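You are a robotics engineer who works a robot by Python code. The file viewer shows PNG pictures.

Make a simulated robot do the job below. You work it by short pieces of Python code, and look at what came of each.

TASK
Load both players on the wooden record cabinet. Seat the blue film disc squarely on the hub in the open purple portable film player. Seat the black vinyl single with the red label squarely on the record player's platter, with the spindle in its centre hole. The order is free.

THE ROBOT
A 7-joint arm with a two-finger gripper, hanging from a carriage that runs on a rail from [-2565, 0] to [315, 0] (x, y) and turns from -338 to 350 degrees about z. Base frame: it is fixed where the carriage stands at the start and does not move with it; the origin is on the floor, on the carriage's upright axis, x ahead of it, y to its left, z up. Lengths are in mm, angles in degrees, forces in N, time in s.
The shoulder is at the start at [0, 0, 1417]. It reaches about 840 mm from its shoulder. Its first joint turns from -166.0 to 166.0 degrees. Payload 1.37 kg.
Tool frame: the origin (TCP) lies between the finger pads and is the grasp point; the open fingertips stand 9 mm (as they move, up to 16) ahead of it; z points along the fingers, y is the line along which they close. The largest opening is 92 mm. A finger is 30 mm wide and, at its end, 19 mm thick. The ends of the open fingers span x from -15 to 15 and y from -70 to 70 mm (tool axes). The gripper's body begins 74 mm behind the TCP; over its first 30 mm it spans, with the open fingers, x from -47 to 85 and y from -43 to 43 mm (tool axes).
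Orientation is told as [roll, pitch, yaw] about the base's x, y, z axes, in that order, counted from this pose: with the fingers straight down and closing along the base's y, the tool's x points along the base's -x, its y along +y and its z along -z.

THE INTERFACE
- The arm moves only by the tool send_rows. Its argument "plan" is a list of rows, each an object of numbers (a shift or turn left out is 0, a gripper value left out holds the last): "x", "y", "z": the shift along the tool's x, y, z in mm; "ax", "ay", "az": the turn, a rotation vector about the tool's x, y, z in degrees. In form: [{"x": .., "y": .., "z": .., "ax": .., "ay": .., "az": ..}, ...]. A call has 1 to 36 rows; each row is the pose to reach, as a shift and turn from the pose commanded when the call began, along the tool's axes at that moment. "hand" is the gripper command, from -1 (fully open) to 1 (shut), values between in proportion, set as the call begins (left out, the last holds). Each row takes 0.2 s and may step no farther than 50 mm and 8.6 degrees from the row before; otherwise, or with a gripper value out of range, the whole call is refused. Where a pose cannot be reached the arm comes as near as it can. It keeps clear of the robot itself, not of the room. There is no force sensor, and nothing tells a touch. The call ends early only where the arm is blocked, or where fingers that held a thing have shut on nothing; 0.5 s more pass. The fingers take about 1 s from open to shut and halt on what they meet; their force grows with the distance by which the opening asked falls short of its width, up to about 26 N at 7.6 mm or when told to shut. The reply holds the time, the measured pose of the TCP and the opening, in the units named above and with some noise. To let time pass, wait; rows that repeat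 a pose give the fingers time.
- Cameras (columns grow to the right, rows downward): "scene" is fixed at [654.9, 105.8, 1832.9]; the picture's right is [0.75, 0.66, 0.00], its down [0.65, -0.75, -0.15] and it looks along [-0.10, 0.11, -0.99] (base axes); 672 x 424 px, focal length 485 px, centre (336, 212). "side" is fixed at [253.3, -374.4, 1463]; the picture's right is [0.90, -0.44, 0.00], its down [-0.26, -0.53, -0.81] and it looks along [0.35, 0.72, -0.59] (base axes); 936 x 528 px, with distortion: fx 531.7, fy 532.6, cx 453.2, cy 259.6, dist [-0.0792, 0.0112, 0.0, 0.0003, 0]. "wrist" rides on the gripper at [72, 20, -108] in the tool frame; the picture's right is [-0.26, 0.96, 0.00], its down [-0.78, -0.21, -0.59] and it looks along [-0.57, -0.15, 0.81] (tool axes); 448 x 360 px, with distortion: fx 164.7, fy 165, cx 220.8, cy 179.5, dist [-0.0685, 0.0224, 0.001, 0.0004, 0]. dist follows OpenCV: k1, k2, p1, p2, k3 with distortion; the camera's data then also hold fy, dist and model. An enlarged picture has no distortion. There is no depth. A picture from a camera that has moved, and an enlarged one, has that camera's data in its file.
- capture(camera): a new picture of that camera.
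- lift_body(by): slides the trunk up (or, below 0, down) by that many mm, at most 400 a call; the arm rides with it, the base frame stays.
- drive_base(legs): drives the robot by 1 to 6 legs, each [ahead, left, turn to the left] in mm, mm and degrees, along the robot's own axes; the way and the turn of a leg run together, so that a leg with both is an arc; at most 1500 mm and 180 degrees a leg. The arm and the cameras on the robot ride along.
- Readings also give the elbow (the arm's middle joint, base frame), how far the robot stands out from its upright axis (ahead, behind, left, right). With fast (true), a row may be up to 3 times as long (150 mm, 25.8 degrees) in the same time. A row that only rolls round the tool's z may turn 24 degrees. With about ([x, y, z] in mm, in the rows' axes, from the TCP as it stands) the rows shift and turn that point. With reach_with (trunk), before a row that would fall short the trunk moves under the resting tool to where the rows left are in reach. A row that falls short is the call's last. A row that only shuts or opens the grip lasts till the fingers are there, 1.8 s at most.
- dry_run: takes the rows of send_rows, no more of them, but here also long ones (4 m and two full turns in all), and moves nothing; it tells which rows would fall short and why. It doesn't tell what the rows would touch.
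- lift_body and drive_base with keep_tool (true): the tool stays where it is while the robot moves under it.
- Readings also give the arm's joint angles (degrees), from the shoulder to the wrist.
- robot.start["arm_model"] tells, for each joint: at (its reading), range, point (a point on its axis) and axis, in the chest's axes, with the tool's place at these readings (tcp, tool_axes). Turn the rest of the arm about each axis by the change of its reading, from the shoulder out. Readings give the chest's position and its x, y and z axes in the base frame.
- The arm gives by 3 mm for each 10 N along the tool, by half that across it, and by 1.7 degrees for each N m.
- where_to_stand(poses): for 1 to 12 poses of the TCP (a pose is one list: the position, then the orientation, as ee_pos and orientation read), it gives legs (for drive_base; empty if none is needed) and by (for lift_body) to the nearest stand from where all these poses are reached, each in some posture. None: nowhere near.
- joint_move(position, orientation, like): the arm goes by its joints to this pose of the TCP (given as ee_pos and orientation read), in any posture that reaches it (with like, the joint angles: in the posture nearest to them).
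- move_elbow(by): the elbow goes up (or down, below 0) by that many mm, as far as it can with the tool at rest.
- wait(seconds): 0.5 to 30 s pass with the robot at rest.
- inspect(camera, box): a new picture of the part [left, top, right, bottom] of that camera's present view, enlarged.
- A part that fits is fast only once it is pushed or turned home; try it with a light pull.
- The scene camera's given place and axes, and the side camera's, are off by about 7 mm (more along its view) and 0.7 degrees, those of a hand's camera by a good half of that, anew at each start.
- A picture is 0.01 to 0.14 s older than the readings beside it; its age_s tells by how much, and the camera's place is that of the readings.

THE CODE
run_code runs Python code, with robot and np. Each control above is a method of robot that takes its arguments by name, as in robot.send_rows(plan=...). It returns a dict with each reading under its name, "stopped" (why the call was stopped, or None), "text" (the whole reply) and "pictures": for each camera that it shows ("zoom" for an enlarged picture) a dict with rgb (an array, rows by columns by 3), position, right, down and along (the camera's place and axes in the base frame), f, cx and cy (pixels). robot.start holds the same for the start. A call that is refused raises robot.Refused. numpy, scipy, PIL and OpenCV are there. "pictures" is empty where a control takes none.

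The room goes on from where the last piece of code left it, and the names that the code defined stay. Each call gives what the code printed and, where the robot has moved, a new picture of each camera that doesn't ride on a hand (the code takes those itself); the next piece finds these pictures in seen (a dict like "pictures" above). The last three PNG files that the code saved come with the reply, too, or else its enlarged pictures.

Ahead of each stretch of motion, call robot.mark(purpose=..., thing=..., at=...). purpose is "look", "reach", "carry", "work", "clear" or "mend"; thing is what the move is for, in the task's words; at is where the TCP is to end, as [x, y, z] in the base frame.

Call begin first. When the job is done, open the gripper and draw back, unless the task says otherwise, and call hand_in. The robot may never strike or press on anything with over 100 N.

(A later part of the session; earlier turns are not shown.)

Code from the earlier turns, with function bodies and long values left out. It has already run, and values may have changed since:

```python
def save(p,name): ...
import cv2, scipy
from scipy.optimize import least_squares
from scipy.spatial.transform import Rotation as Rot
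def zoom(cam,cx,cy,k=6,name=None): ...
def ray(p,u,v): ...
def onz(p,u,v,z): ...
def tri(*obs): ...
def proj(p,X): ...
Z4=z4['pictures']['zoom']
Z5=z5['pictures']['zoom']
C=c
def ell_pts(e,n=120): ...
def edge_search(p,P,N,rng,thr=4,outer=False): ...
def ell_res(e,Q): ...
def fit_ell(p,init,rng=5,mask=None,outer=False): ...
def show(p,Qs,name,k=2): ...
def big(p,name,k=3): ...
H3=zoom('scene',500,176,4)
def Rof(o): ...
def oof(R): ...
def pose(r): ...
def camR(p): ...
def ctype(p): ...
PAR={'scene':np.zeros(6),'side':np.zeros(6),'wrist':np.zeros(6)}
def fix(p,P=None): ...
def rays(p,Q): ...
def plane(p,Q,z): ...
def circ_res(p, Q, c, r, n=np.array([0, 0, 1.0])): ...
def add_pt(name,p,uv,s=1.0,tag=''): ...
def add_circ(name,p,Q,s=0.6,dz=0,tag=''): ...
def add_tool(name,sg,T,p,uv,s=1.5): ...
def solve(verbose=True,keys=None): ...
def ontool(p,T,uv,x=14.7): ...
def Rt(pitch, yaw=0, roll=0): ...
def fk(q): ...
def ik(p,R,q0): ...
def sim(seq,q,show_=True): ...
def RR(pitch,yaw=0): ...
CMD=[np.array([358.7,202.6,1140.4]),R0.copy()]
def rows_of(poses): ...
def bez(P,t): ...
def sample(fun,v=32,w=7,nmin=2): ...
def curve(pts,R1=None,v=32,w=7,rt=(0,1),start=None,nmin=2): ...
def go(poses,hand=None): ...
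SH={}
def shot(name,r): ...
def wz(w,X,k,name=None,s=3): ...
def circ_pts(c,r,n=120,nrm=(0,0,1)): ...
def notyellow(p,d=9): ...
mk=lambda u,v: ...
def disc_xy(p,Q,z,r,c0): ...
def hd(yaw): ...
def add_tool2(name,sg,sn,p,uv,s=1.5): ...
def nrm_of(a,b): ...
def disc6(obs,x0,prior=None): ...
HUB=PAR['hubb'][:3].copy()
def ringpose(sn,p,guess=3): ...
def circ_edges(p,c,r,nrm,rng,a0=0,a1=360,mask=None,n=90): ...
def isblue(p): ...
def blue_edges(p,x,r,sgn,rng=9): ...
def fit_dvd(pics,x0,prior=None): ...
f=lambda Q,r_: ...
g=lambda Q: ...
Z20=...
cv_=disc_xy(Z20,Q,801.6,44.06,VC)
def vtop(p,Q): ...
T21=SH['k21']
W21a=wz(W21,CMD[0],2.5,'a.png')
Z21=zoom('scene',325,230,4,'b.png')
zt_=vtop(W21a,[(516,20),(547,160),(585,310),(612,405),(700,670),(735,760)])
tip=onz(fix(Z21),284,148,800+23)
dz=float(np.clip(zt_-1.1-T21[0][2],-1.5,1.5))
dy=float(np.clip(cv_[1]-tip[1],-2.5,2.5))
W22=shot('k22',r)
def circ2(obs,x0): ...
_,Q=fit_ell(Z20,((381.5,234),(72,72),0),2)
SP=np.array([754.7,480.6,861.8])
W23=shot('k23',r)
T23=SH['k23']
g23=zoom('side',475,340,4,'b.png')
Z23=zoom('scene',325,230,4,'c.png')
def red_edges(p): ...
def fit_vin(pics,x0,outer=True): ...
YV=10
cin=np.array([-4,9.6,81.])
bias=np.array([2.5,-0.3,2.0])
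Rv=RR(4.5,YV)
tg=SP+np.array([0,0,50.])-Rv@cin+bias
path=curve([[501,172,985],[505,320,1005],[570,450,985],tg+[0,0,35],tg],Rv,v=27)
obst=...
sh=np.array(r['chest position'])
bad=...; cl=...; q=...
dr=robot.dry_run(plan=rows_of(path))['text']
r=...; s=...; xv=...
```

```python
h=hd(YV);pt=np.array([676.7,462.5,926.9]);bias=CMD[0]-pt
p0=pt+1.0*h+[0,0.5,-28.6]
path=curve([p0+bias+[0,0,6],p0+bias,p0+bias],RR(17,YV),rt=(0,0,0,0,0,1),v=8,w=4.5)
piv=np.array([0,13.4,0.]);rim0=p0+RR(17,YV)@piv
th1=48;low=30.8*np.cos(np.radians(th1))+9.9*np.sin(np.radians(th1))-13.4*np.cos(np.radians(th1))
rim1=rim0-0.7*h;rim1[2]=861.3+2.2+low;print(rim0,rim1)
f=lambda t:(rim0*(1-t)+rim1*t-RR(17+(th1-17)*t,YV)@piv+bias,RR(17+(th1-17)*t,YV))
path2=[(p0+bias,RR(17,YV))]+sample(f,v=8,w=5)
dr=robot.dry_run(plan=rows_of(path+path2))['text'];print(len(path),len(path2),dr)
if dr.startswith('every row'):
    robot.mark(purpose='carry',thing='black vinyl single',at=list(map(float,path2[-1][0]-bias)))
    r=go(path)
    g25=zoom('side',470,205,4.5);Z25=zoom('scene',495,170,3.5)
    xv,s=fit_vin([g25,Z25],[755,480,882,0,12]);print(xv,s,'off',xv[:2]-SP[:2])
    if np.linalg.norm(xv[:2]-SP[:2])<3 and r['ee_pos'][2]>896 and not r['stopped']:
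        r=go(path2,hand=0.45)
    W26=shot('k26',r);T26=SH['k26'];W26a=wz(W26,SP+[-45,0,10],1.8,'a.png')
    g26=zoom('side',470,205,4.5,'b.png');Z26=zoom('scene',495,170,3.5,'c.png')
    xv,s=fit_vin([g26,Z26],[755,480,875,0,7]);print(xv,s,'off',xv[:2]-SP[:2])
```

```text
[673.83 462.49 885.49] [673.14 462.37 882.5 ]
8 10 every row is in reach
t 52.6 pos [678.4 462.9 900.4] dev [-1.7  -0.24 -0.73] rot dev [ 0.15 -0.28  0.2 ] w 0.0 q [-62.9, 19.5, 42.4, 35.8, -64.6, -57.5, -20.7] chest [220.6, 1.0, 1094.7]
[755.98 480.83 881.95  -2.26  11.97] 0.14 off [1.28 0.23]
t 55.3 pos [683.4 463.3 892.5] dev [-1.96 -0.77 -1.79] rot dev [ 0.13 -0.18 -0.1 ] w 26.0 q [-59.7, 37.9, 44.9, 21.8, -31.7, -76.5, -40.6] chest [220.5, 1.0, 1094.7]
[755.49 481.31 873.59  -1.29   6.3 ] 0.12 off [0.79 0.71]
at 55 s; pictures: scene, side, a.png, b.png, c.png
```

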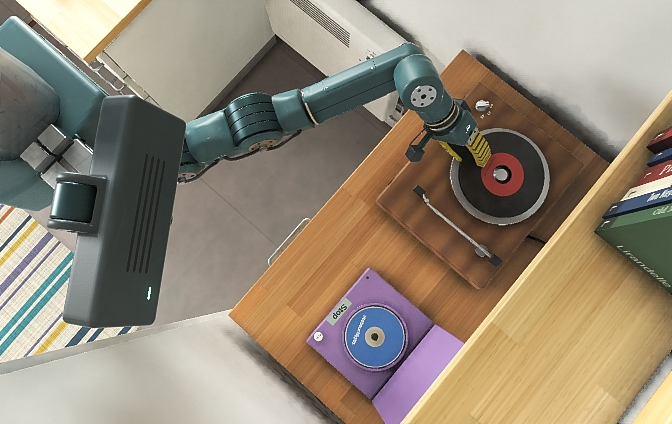

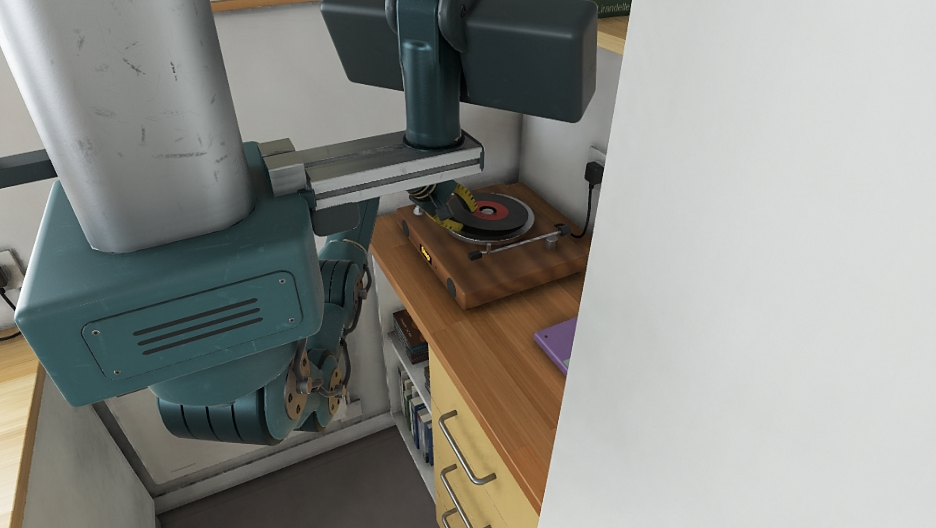

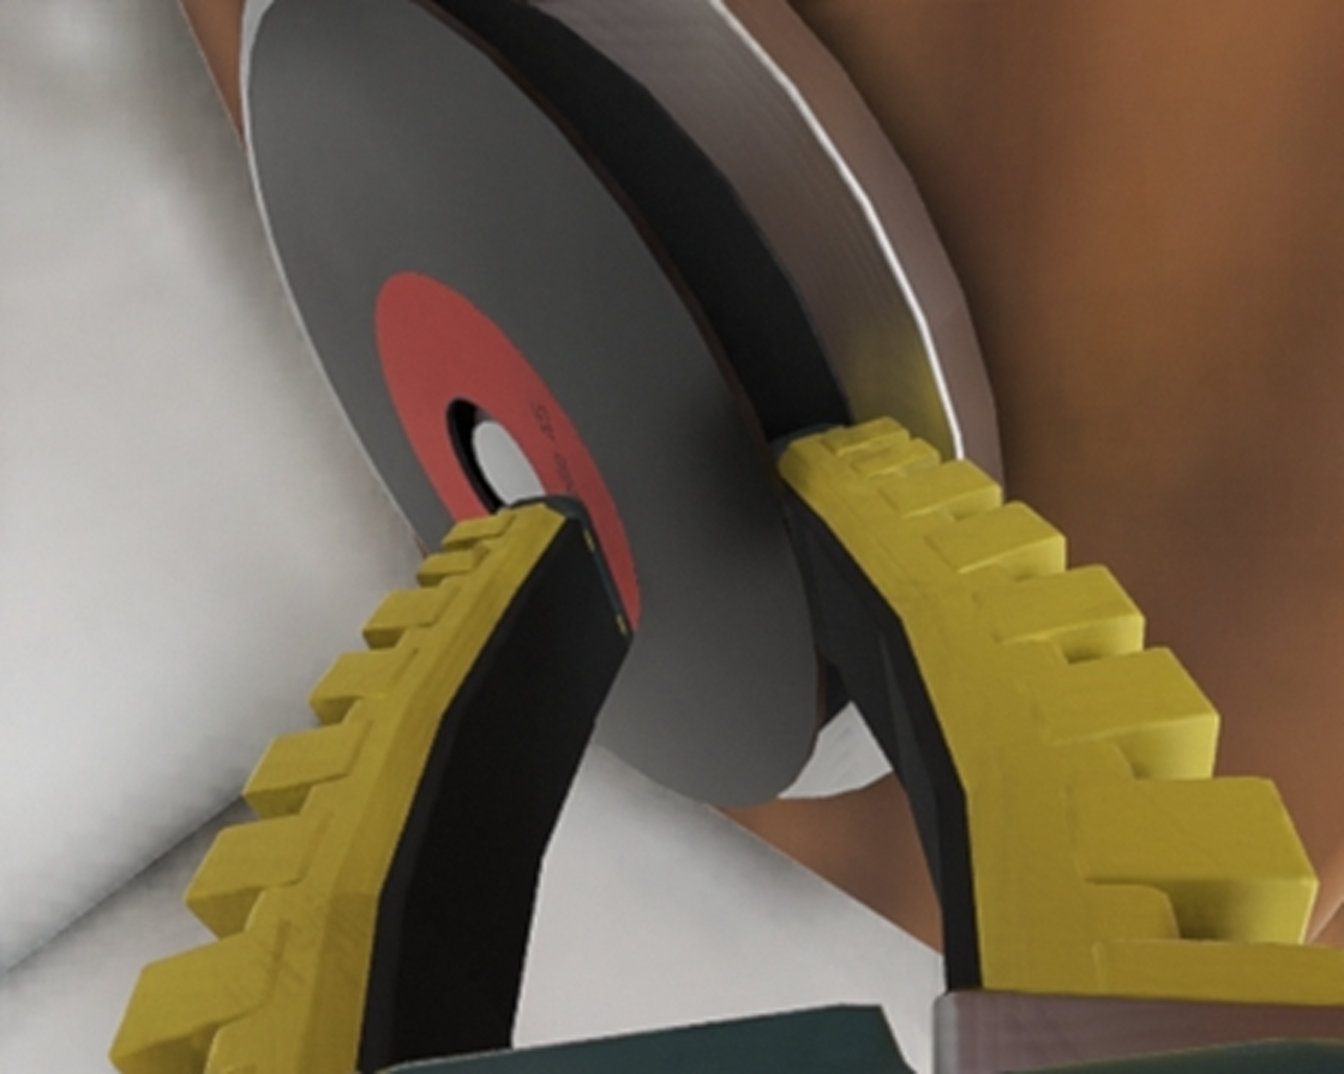

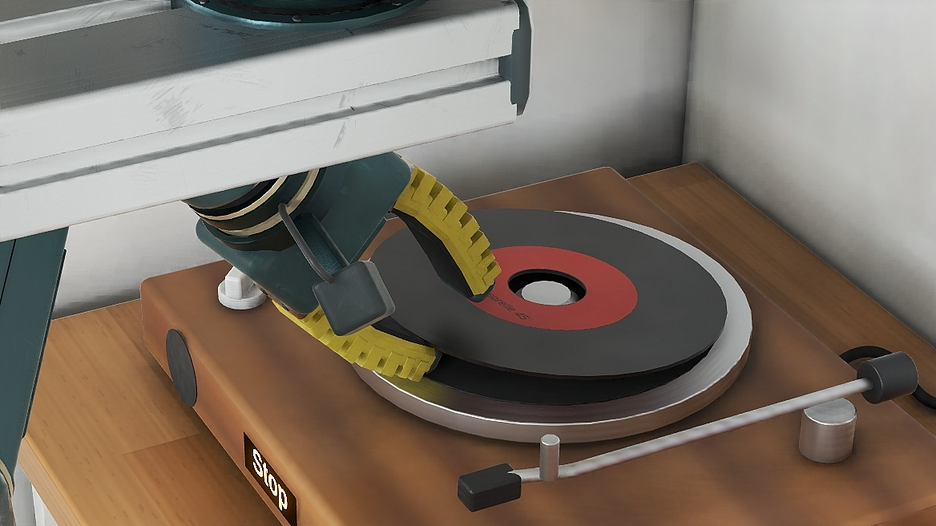

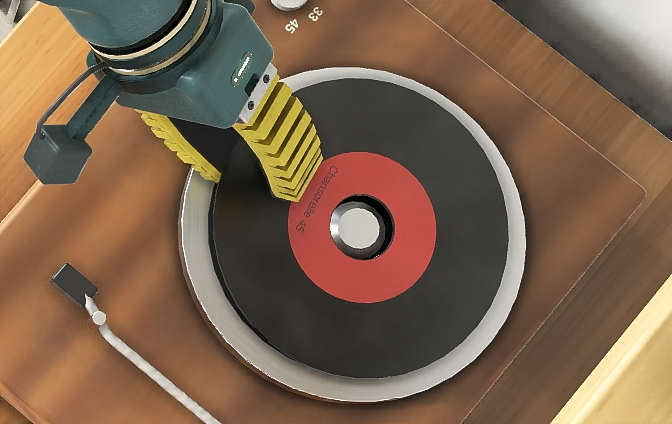

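```python
tg=CMD[0]-35*h+[0,0,35]
robot.mark(purpose='clear',thing='black vinyl single',at=list(map(float,tg-bias)))
r=go(curve([CMD[0]-22*h,tg],v=9))
g27=zoom('side',488,214,6,'a.png');Z27=zoom('scene',500,176,4,'b.png')
W27=shot('k27',r);W27a=wz(W27,SP+[-25,0,0],2,'c.png')
xv,s=fit_vin([g27,Z27],[755,480,864,0,0]);print(xv,s,'off',xv[:2]-SP[:2])
```

```text
t 57.1 pos [649.3 459.  928.4] dev [-1.59  1.01 -0.89] rot dev [ 0.15 -0.28 -0.  ] w 26.0 q [-62.6, 32.9, 52.5, 26.5, -32.4, -84.0, -42.2] chest [220.6, 1.1, 1094.7]
[755.7  481.17 864.45  -0.14   0.15] 0.17 off [1.   0.57]
at 57 s; pictures: scene, side, a.png, b.png, c.png
```

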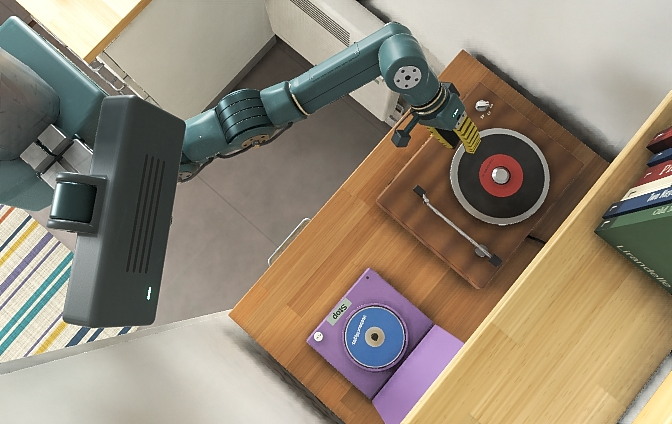

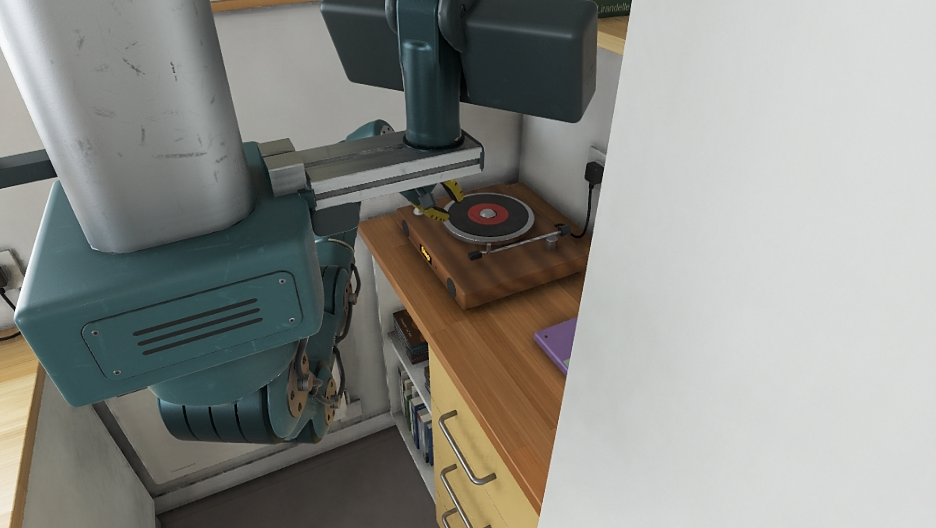

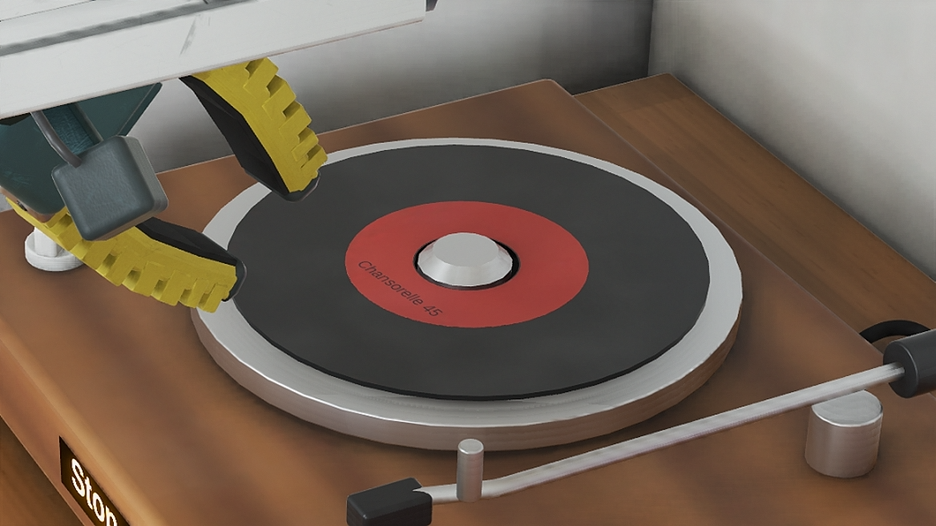

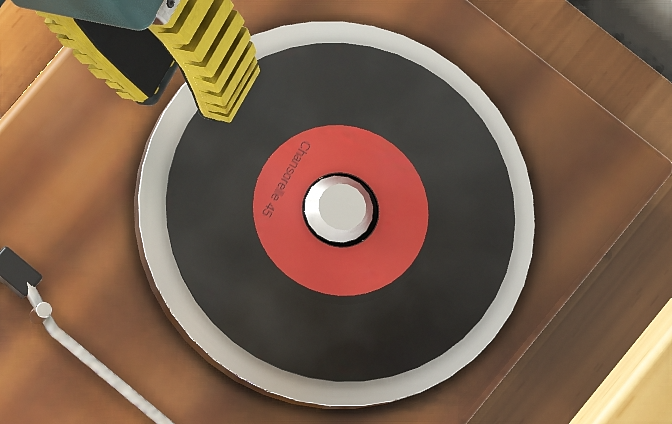

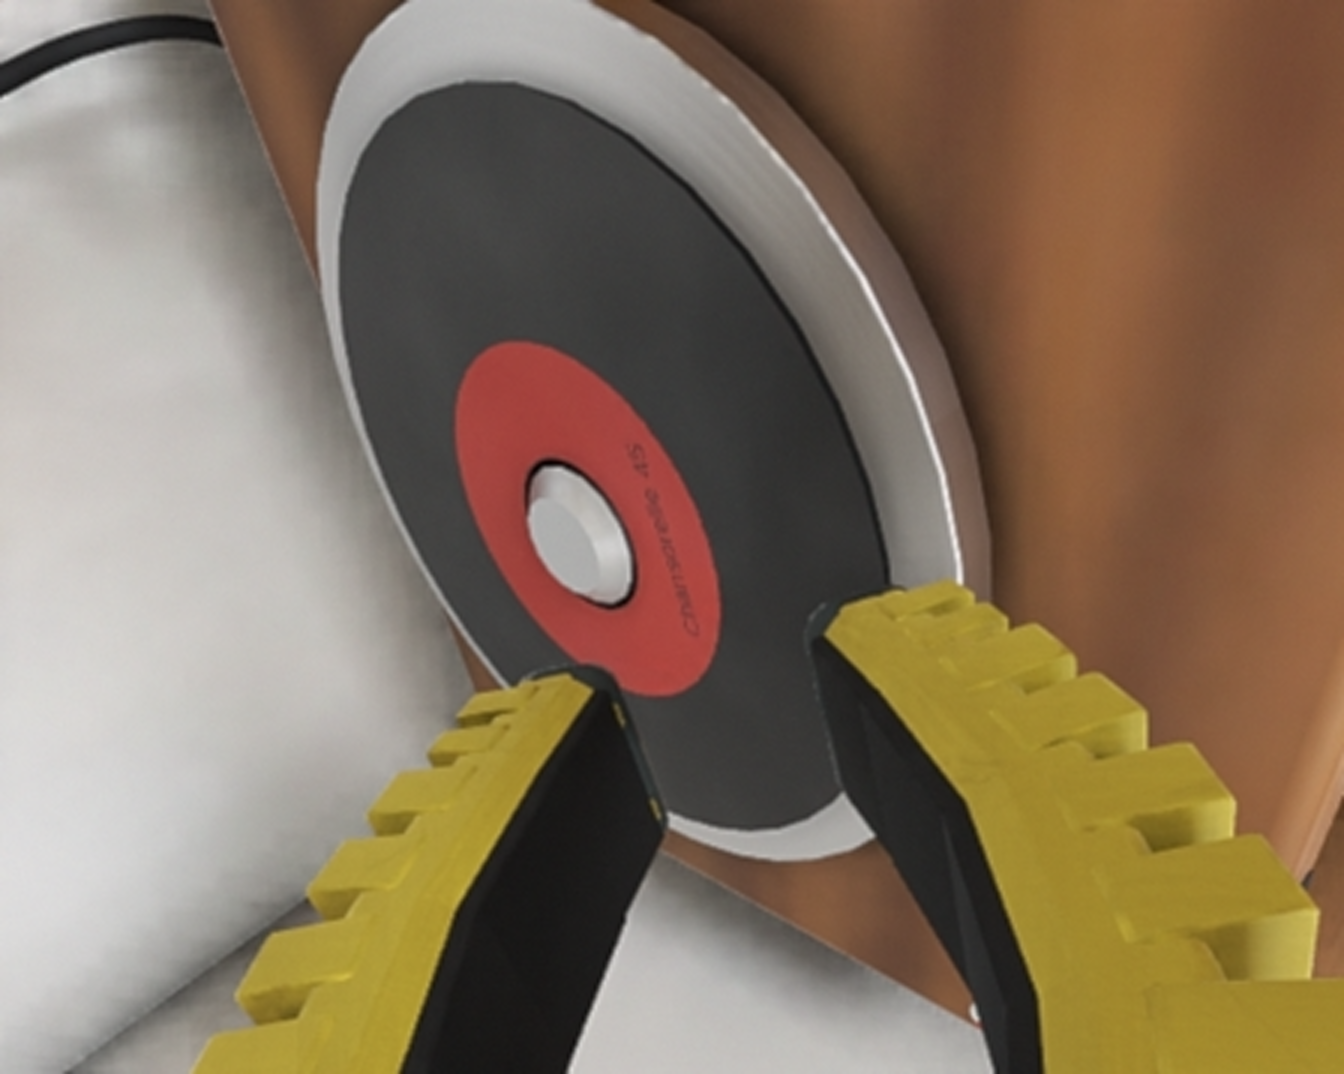

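```python
tg=np.array([555,420,985.]);path=curve([tg],RR(35,YV),v=28)
dr=robot.dry_run(plan=rows_of(path))['text'];print(dr)
if dr.startswith('every row'):
    robot.mark(purpose='clear',thing='black vinyl single',at=list(map(float,tg)))
    r=go(path,hand=-1)
g28=zoom('side',488,214,6);Z28=zoom('scene',500,176,4);Z28d=zoom('scene',375,337,6,'a.png')
print('single',fit_vin([g28,Z28],[755,480,864,0,0]))
W28=shot('k28',r);W28a=wz(W28,HUB,4,'b.png')
print('film disc',fit_dvd([Z28d],np.array([774.3,70.3,821.4,0,0]),prior=lambda x:np.array([x[2]-821.4,x[3]*.05,x[4]*.05])))
p=robot.inspect(camera='side',box=[380,170,600,320])['pictures']['zoom'];save(p,'c.png')
```

```text
every row is in reach
t 58.7 pos [553.4 420.3 982.7] dev [-1.6  0.3 -2.3] rot dev [ 0.  -0.   0.1] w 92.3 q [-74.2, 6.1, 71.2, 46.1, -47.5, -90.8, -41.2] chest [221.1, -0.1, 1097.4]
single (array([755.7 , 481.18, 864.43,  -0.15,   0.07]), np.float64(0.16))
film disc (array([774.27,  70.07, 821.41,   0.05,   0.4 ]), np.float64(0.15), [120, 120])
at 59 s; pictures: scene, side, a.png, b.png, c.png
```

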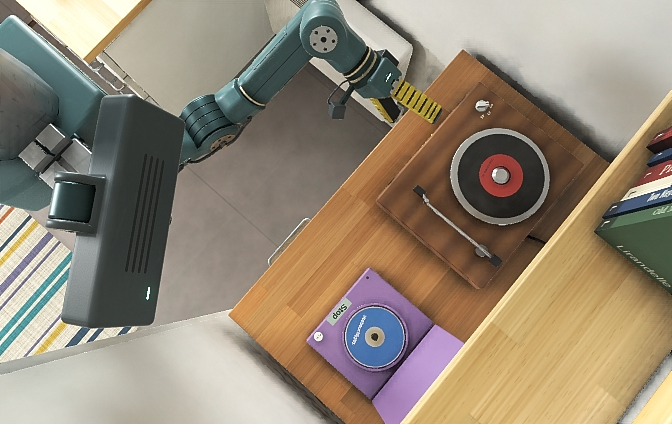

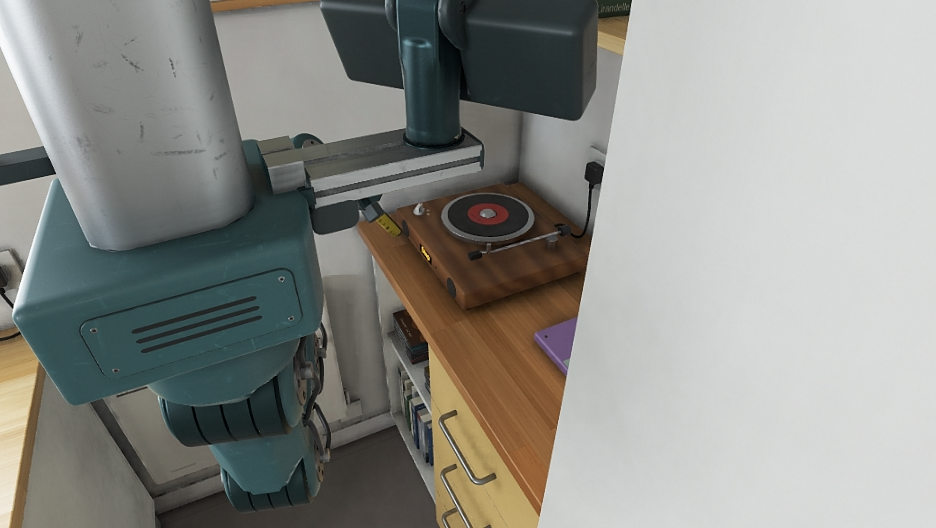

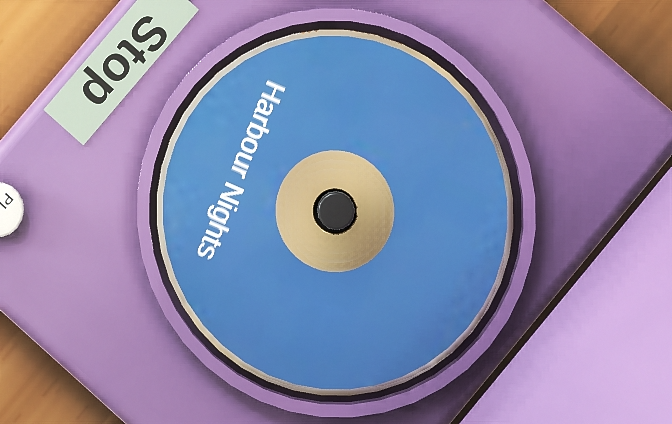

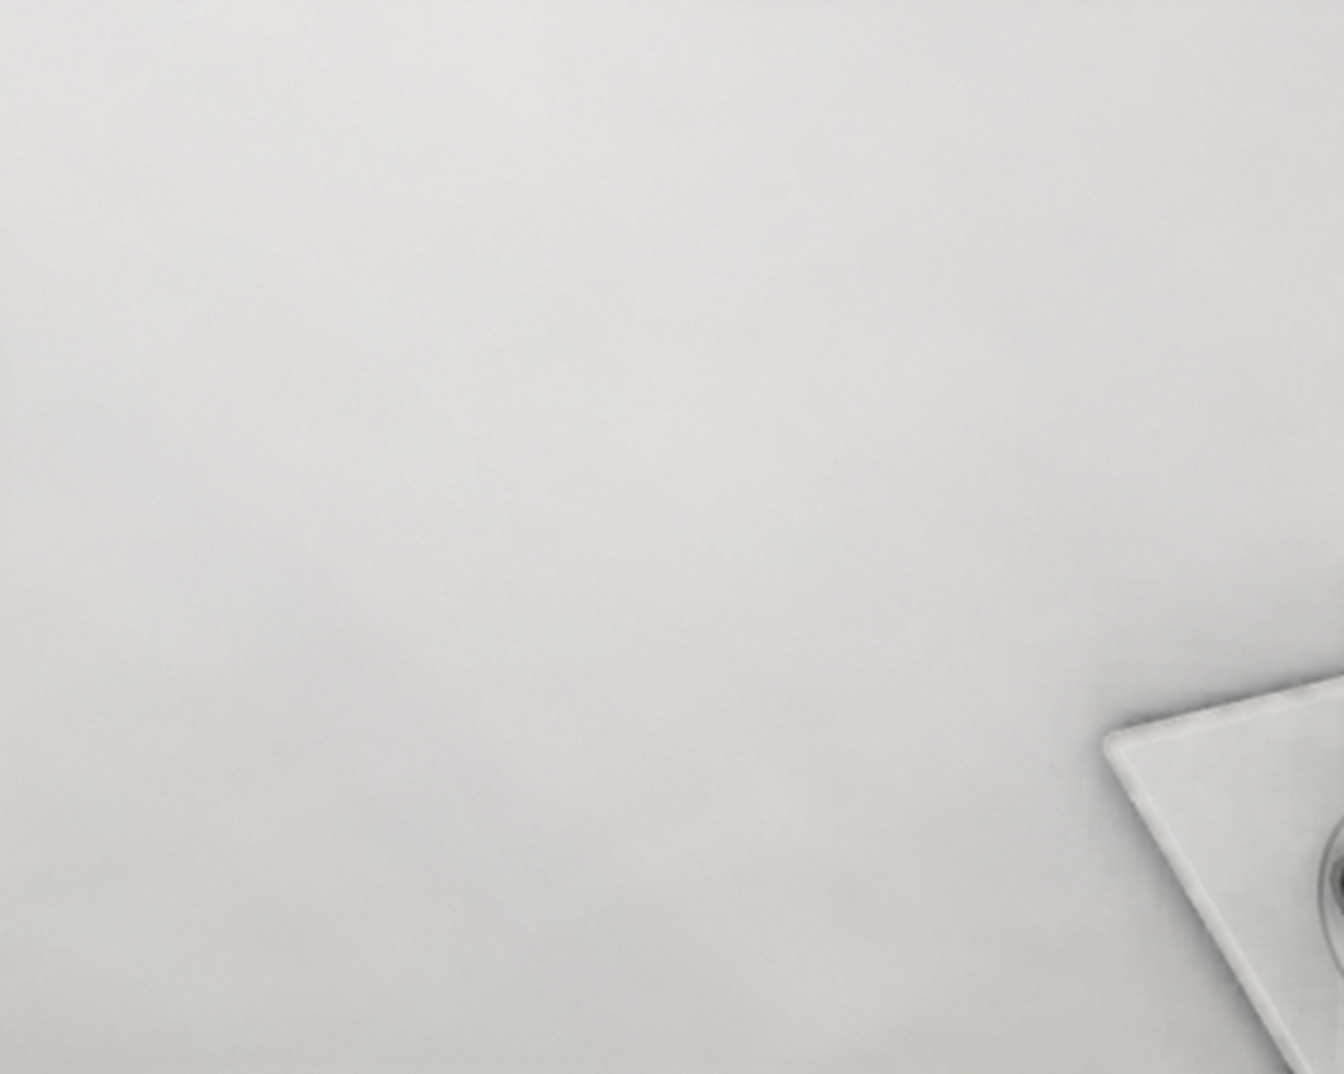

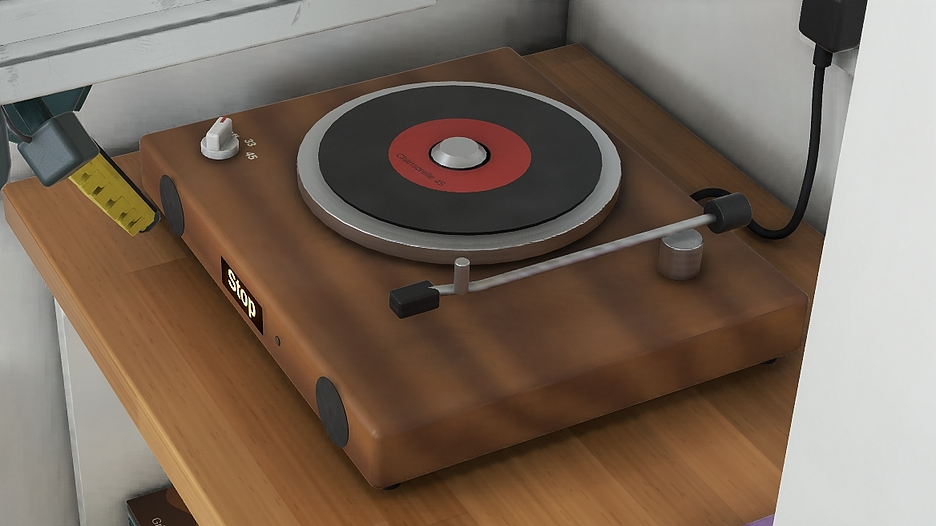

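Request:
hand_in()

```text
Handed in.
```

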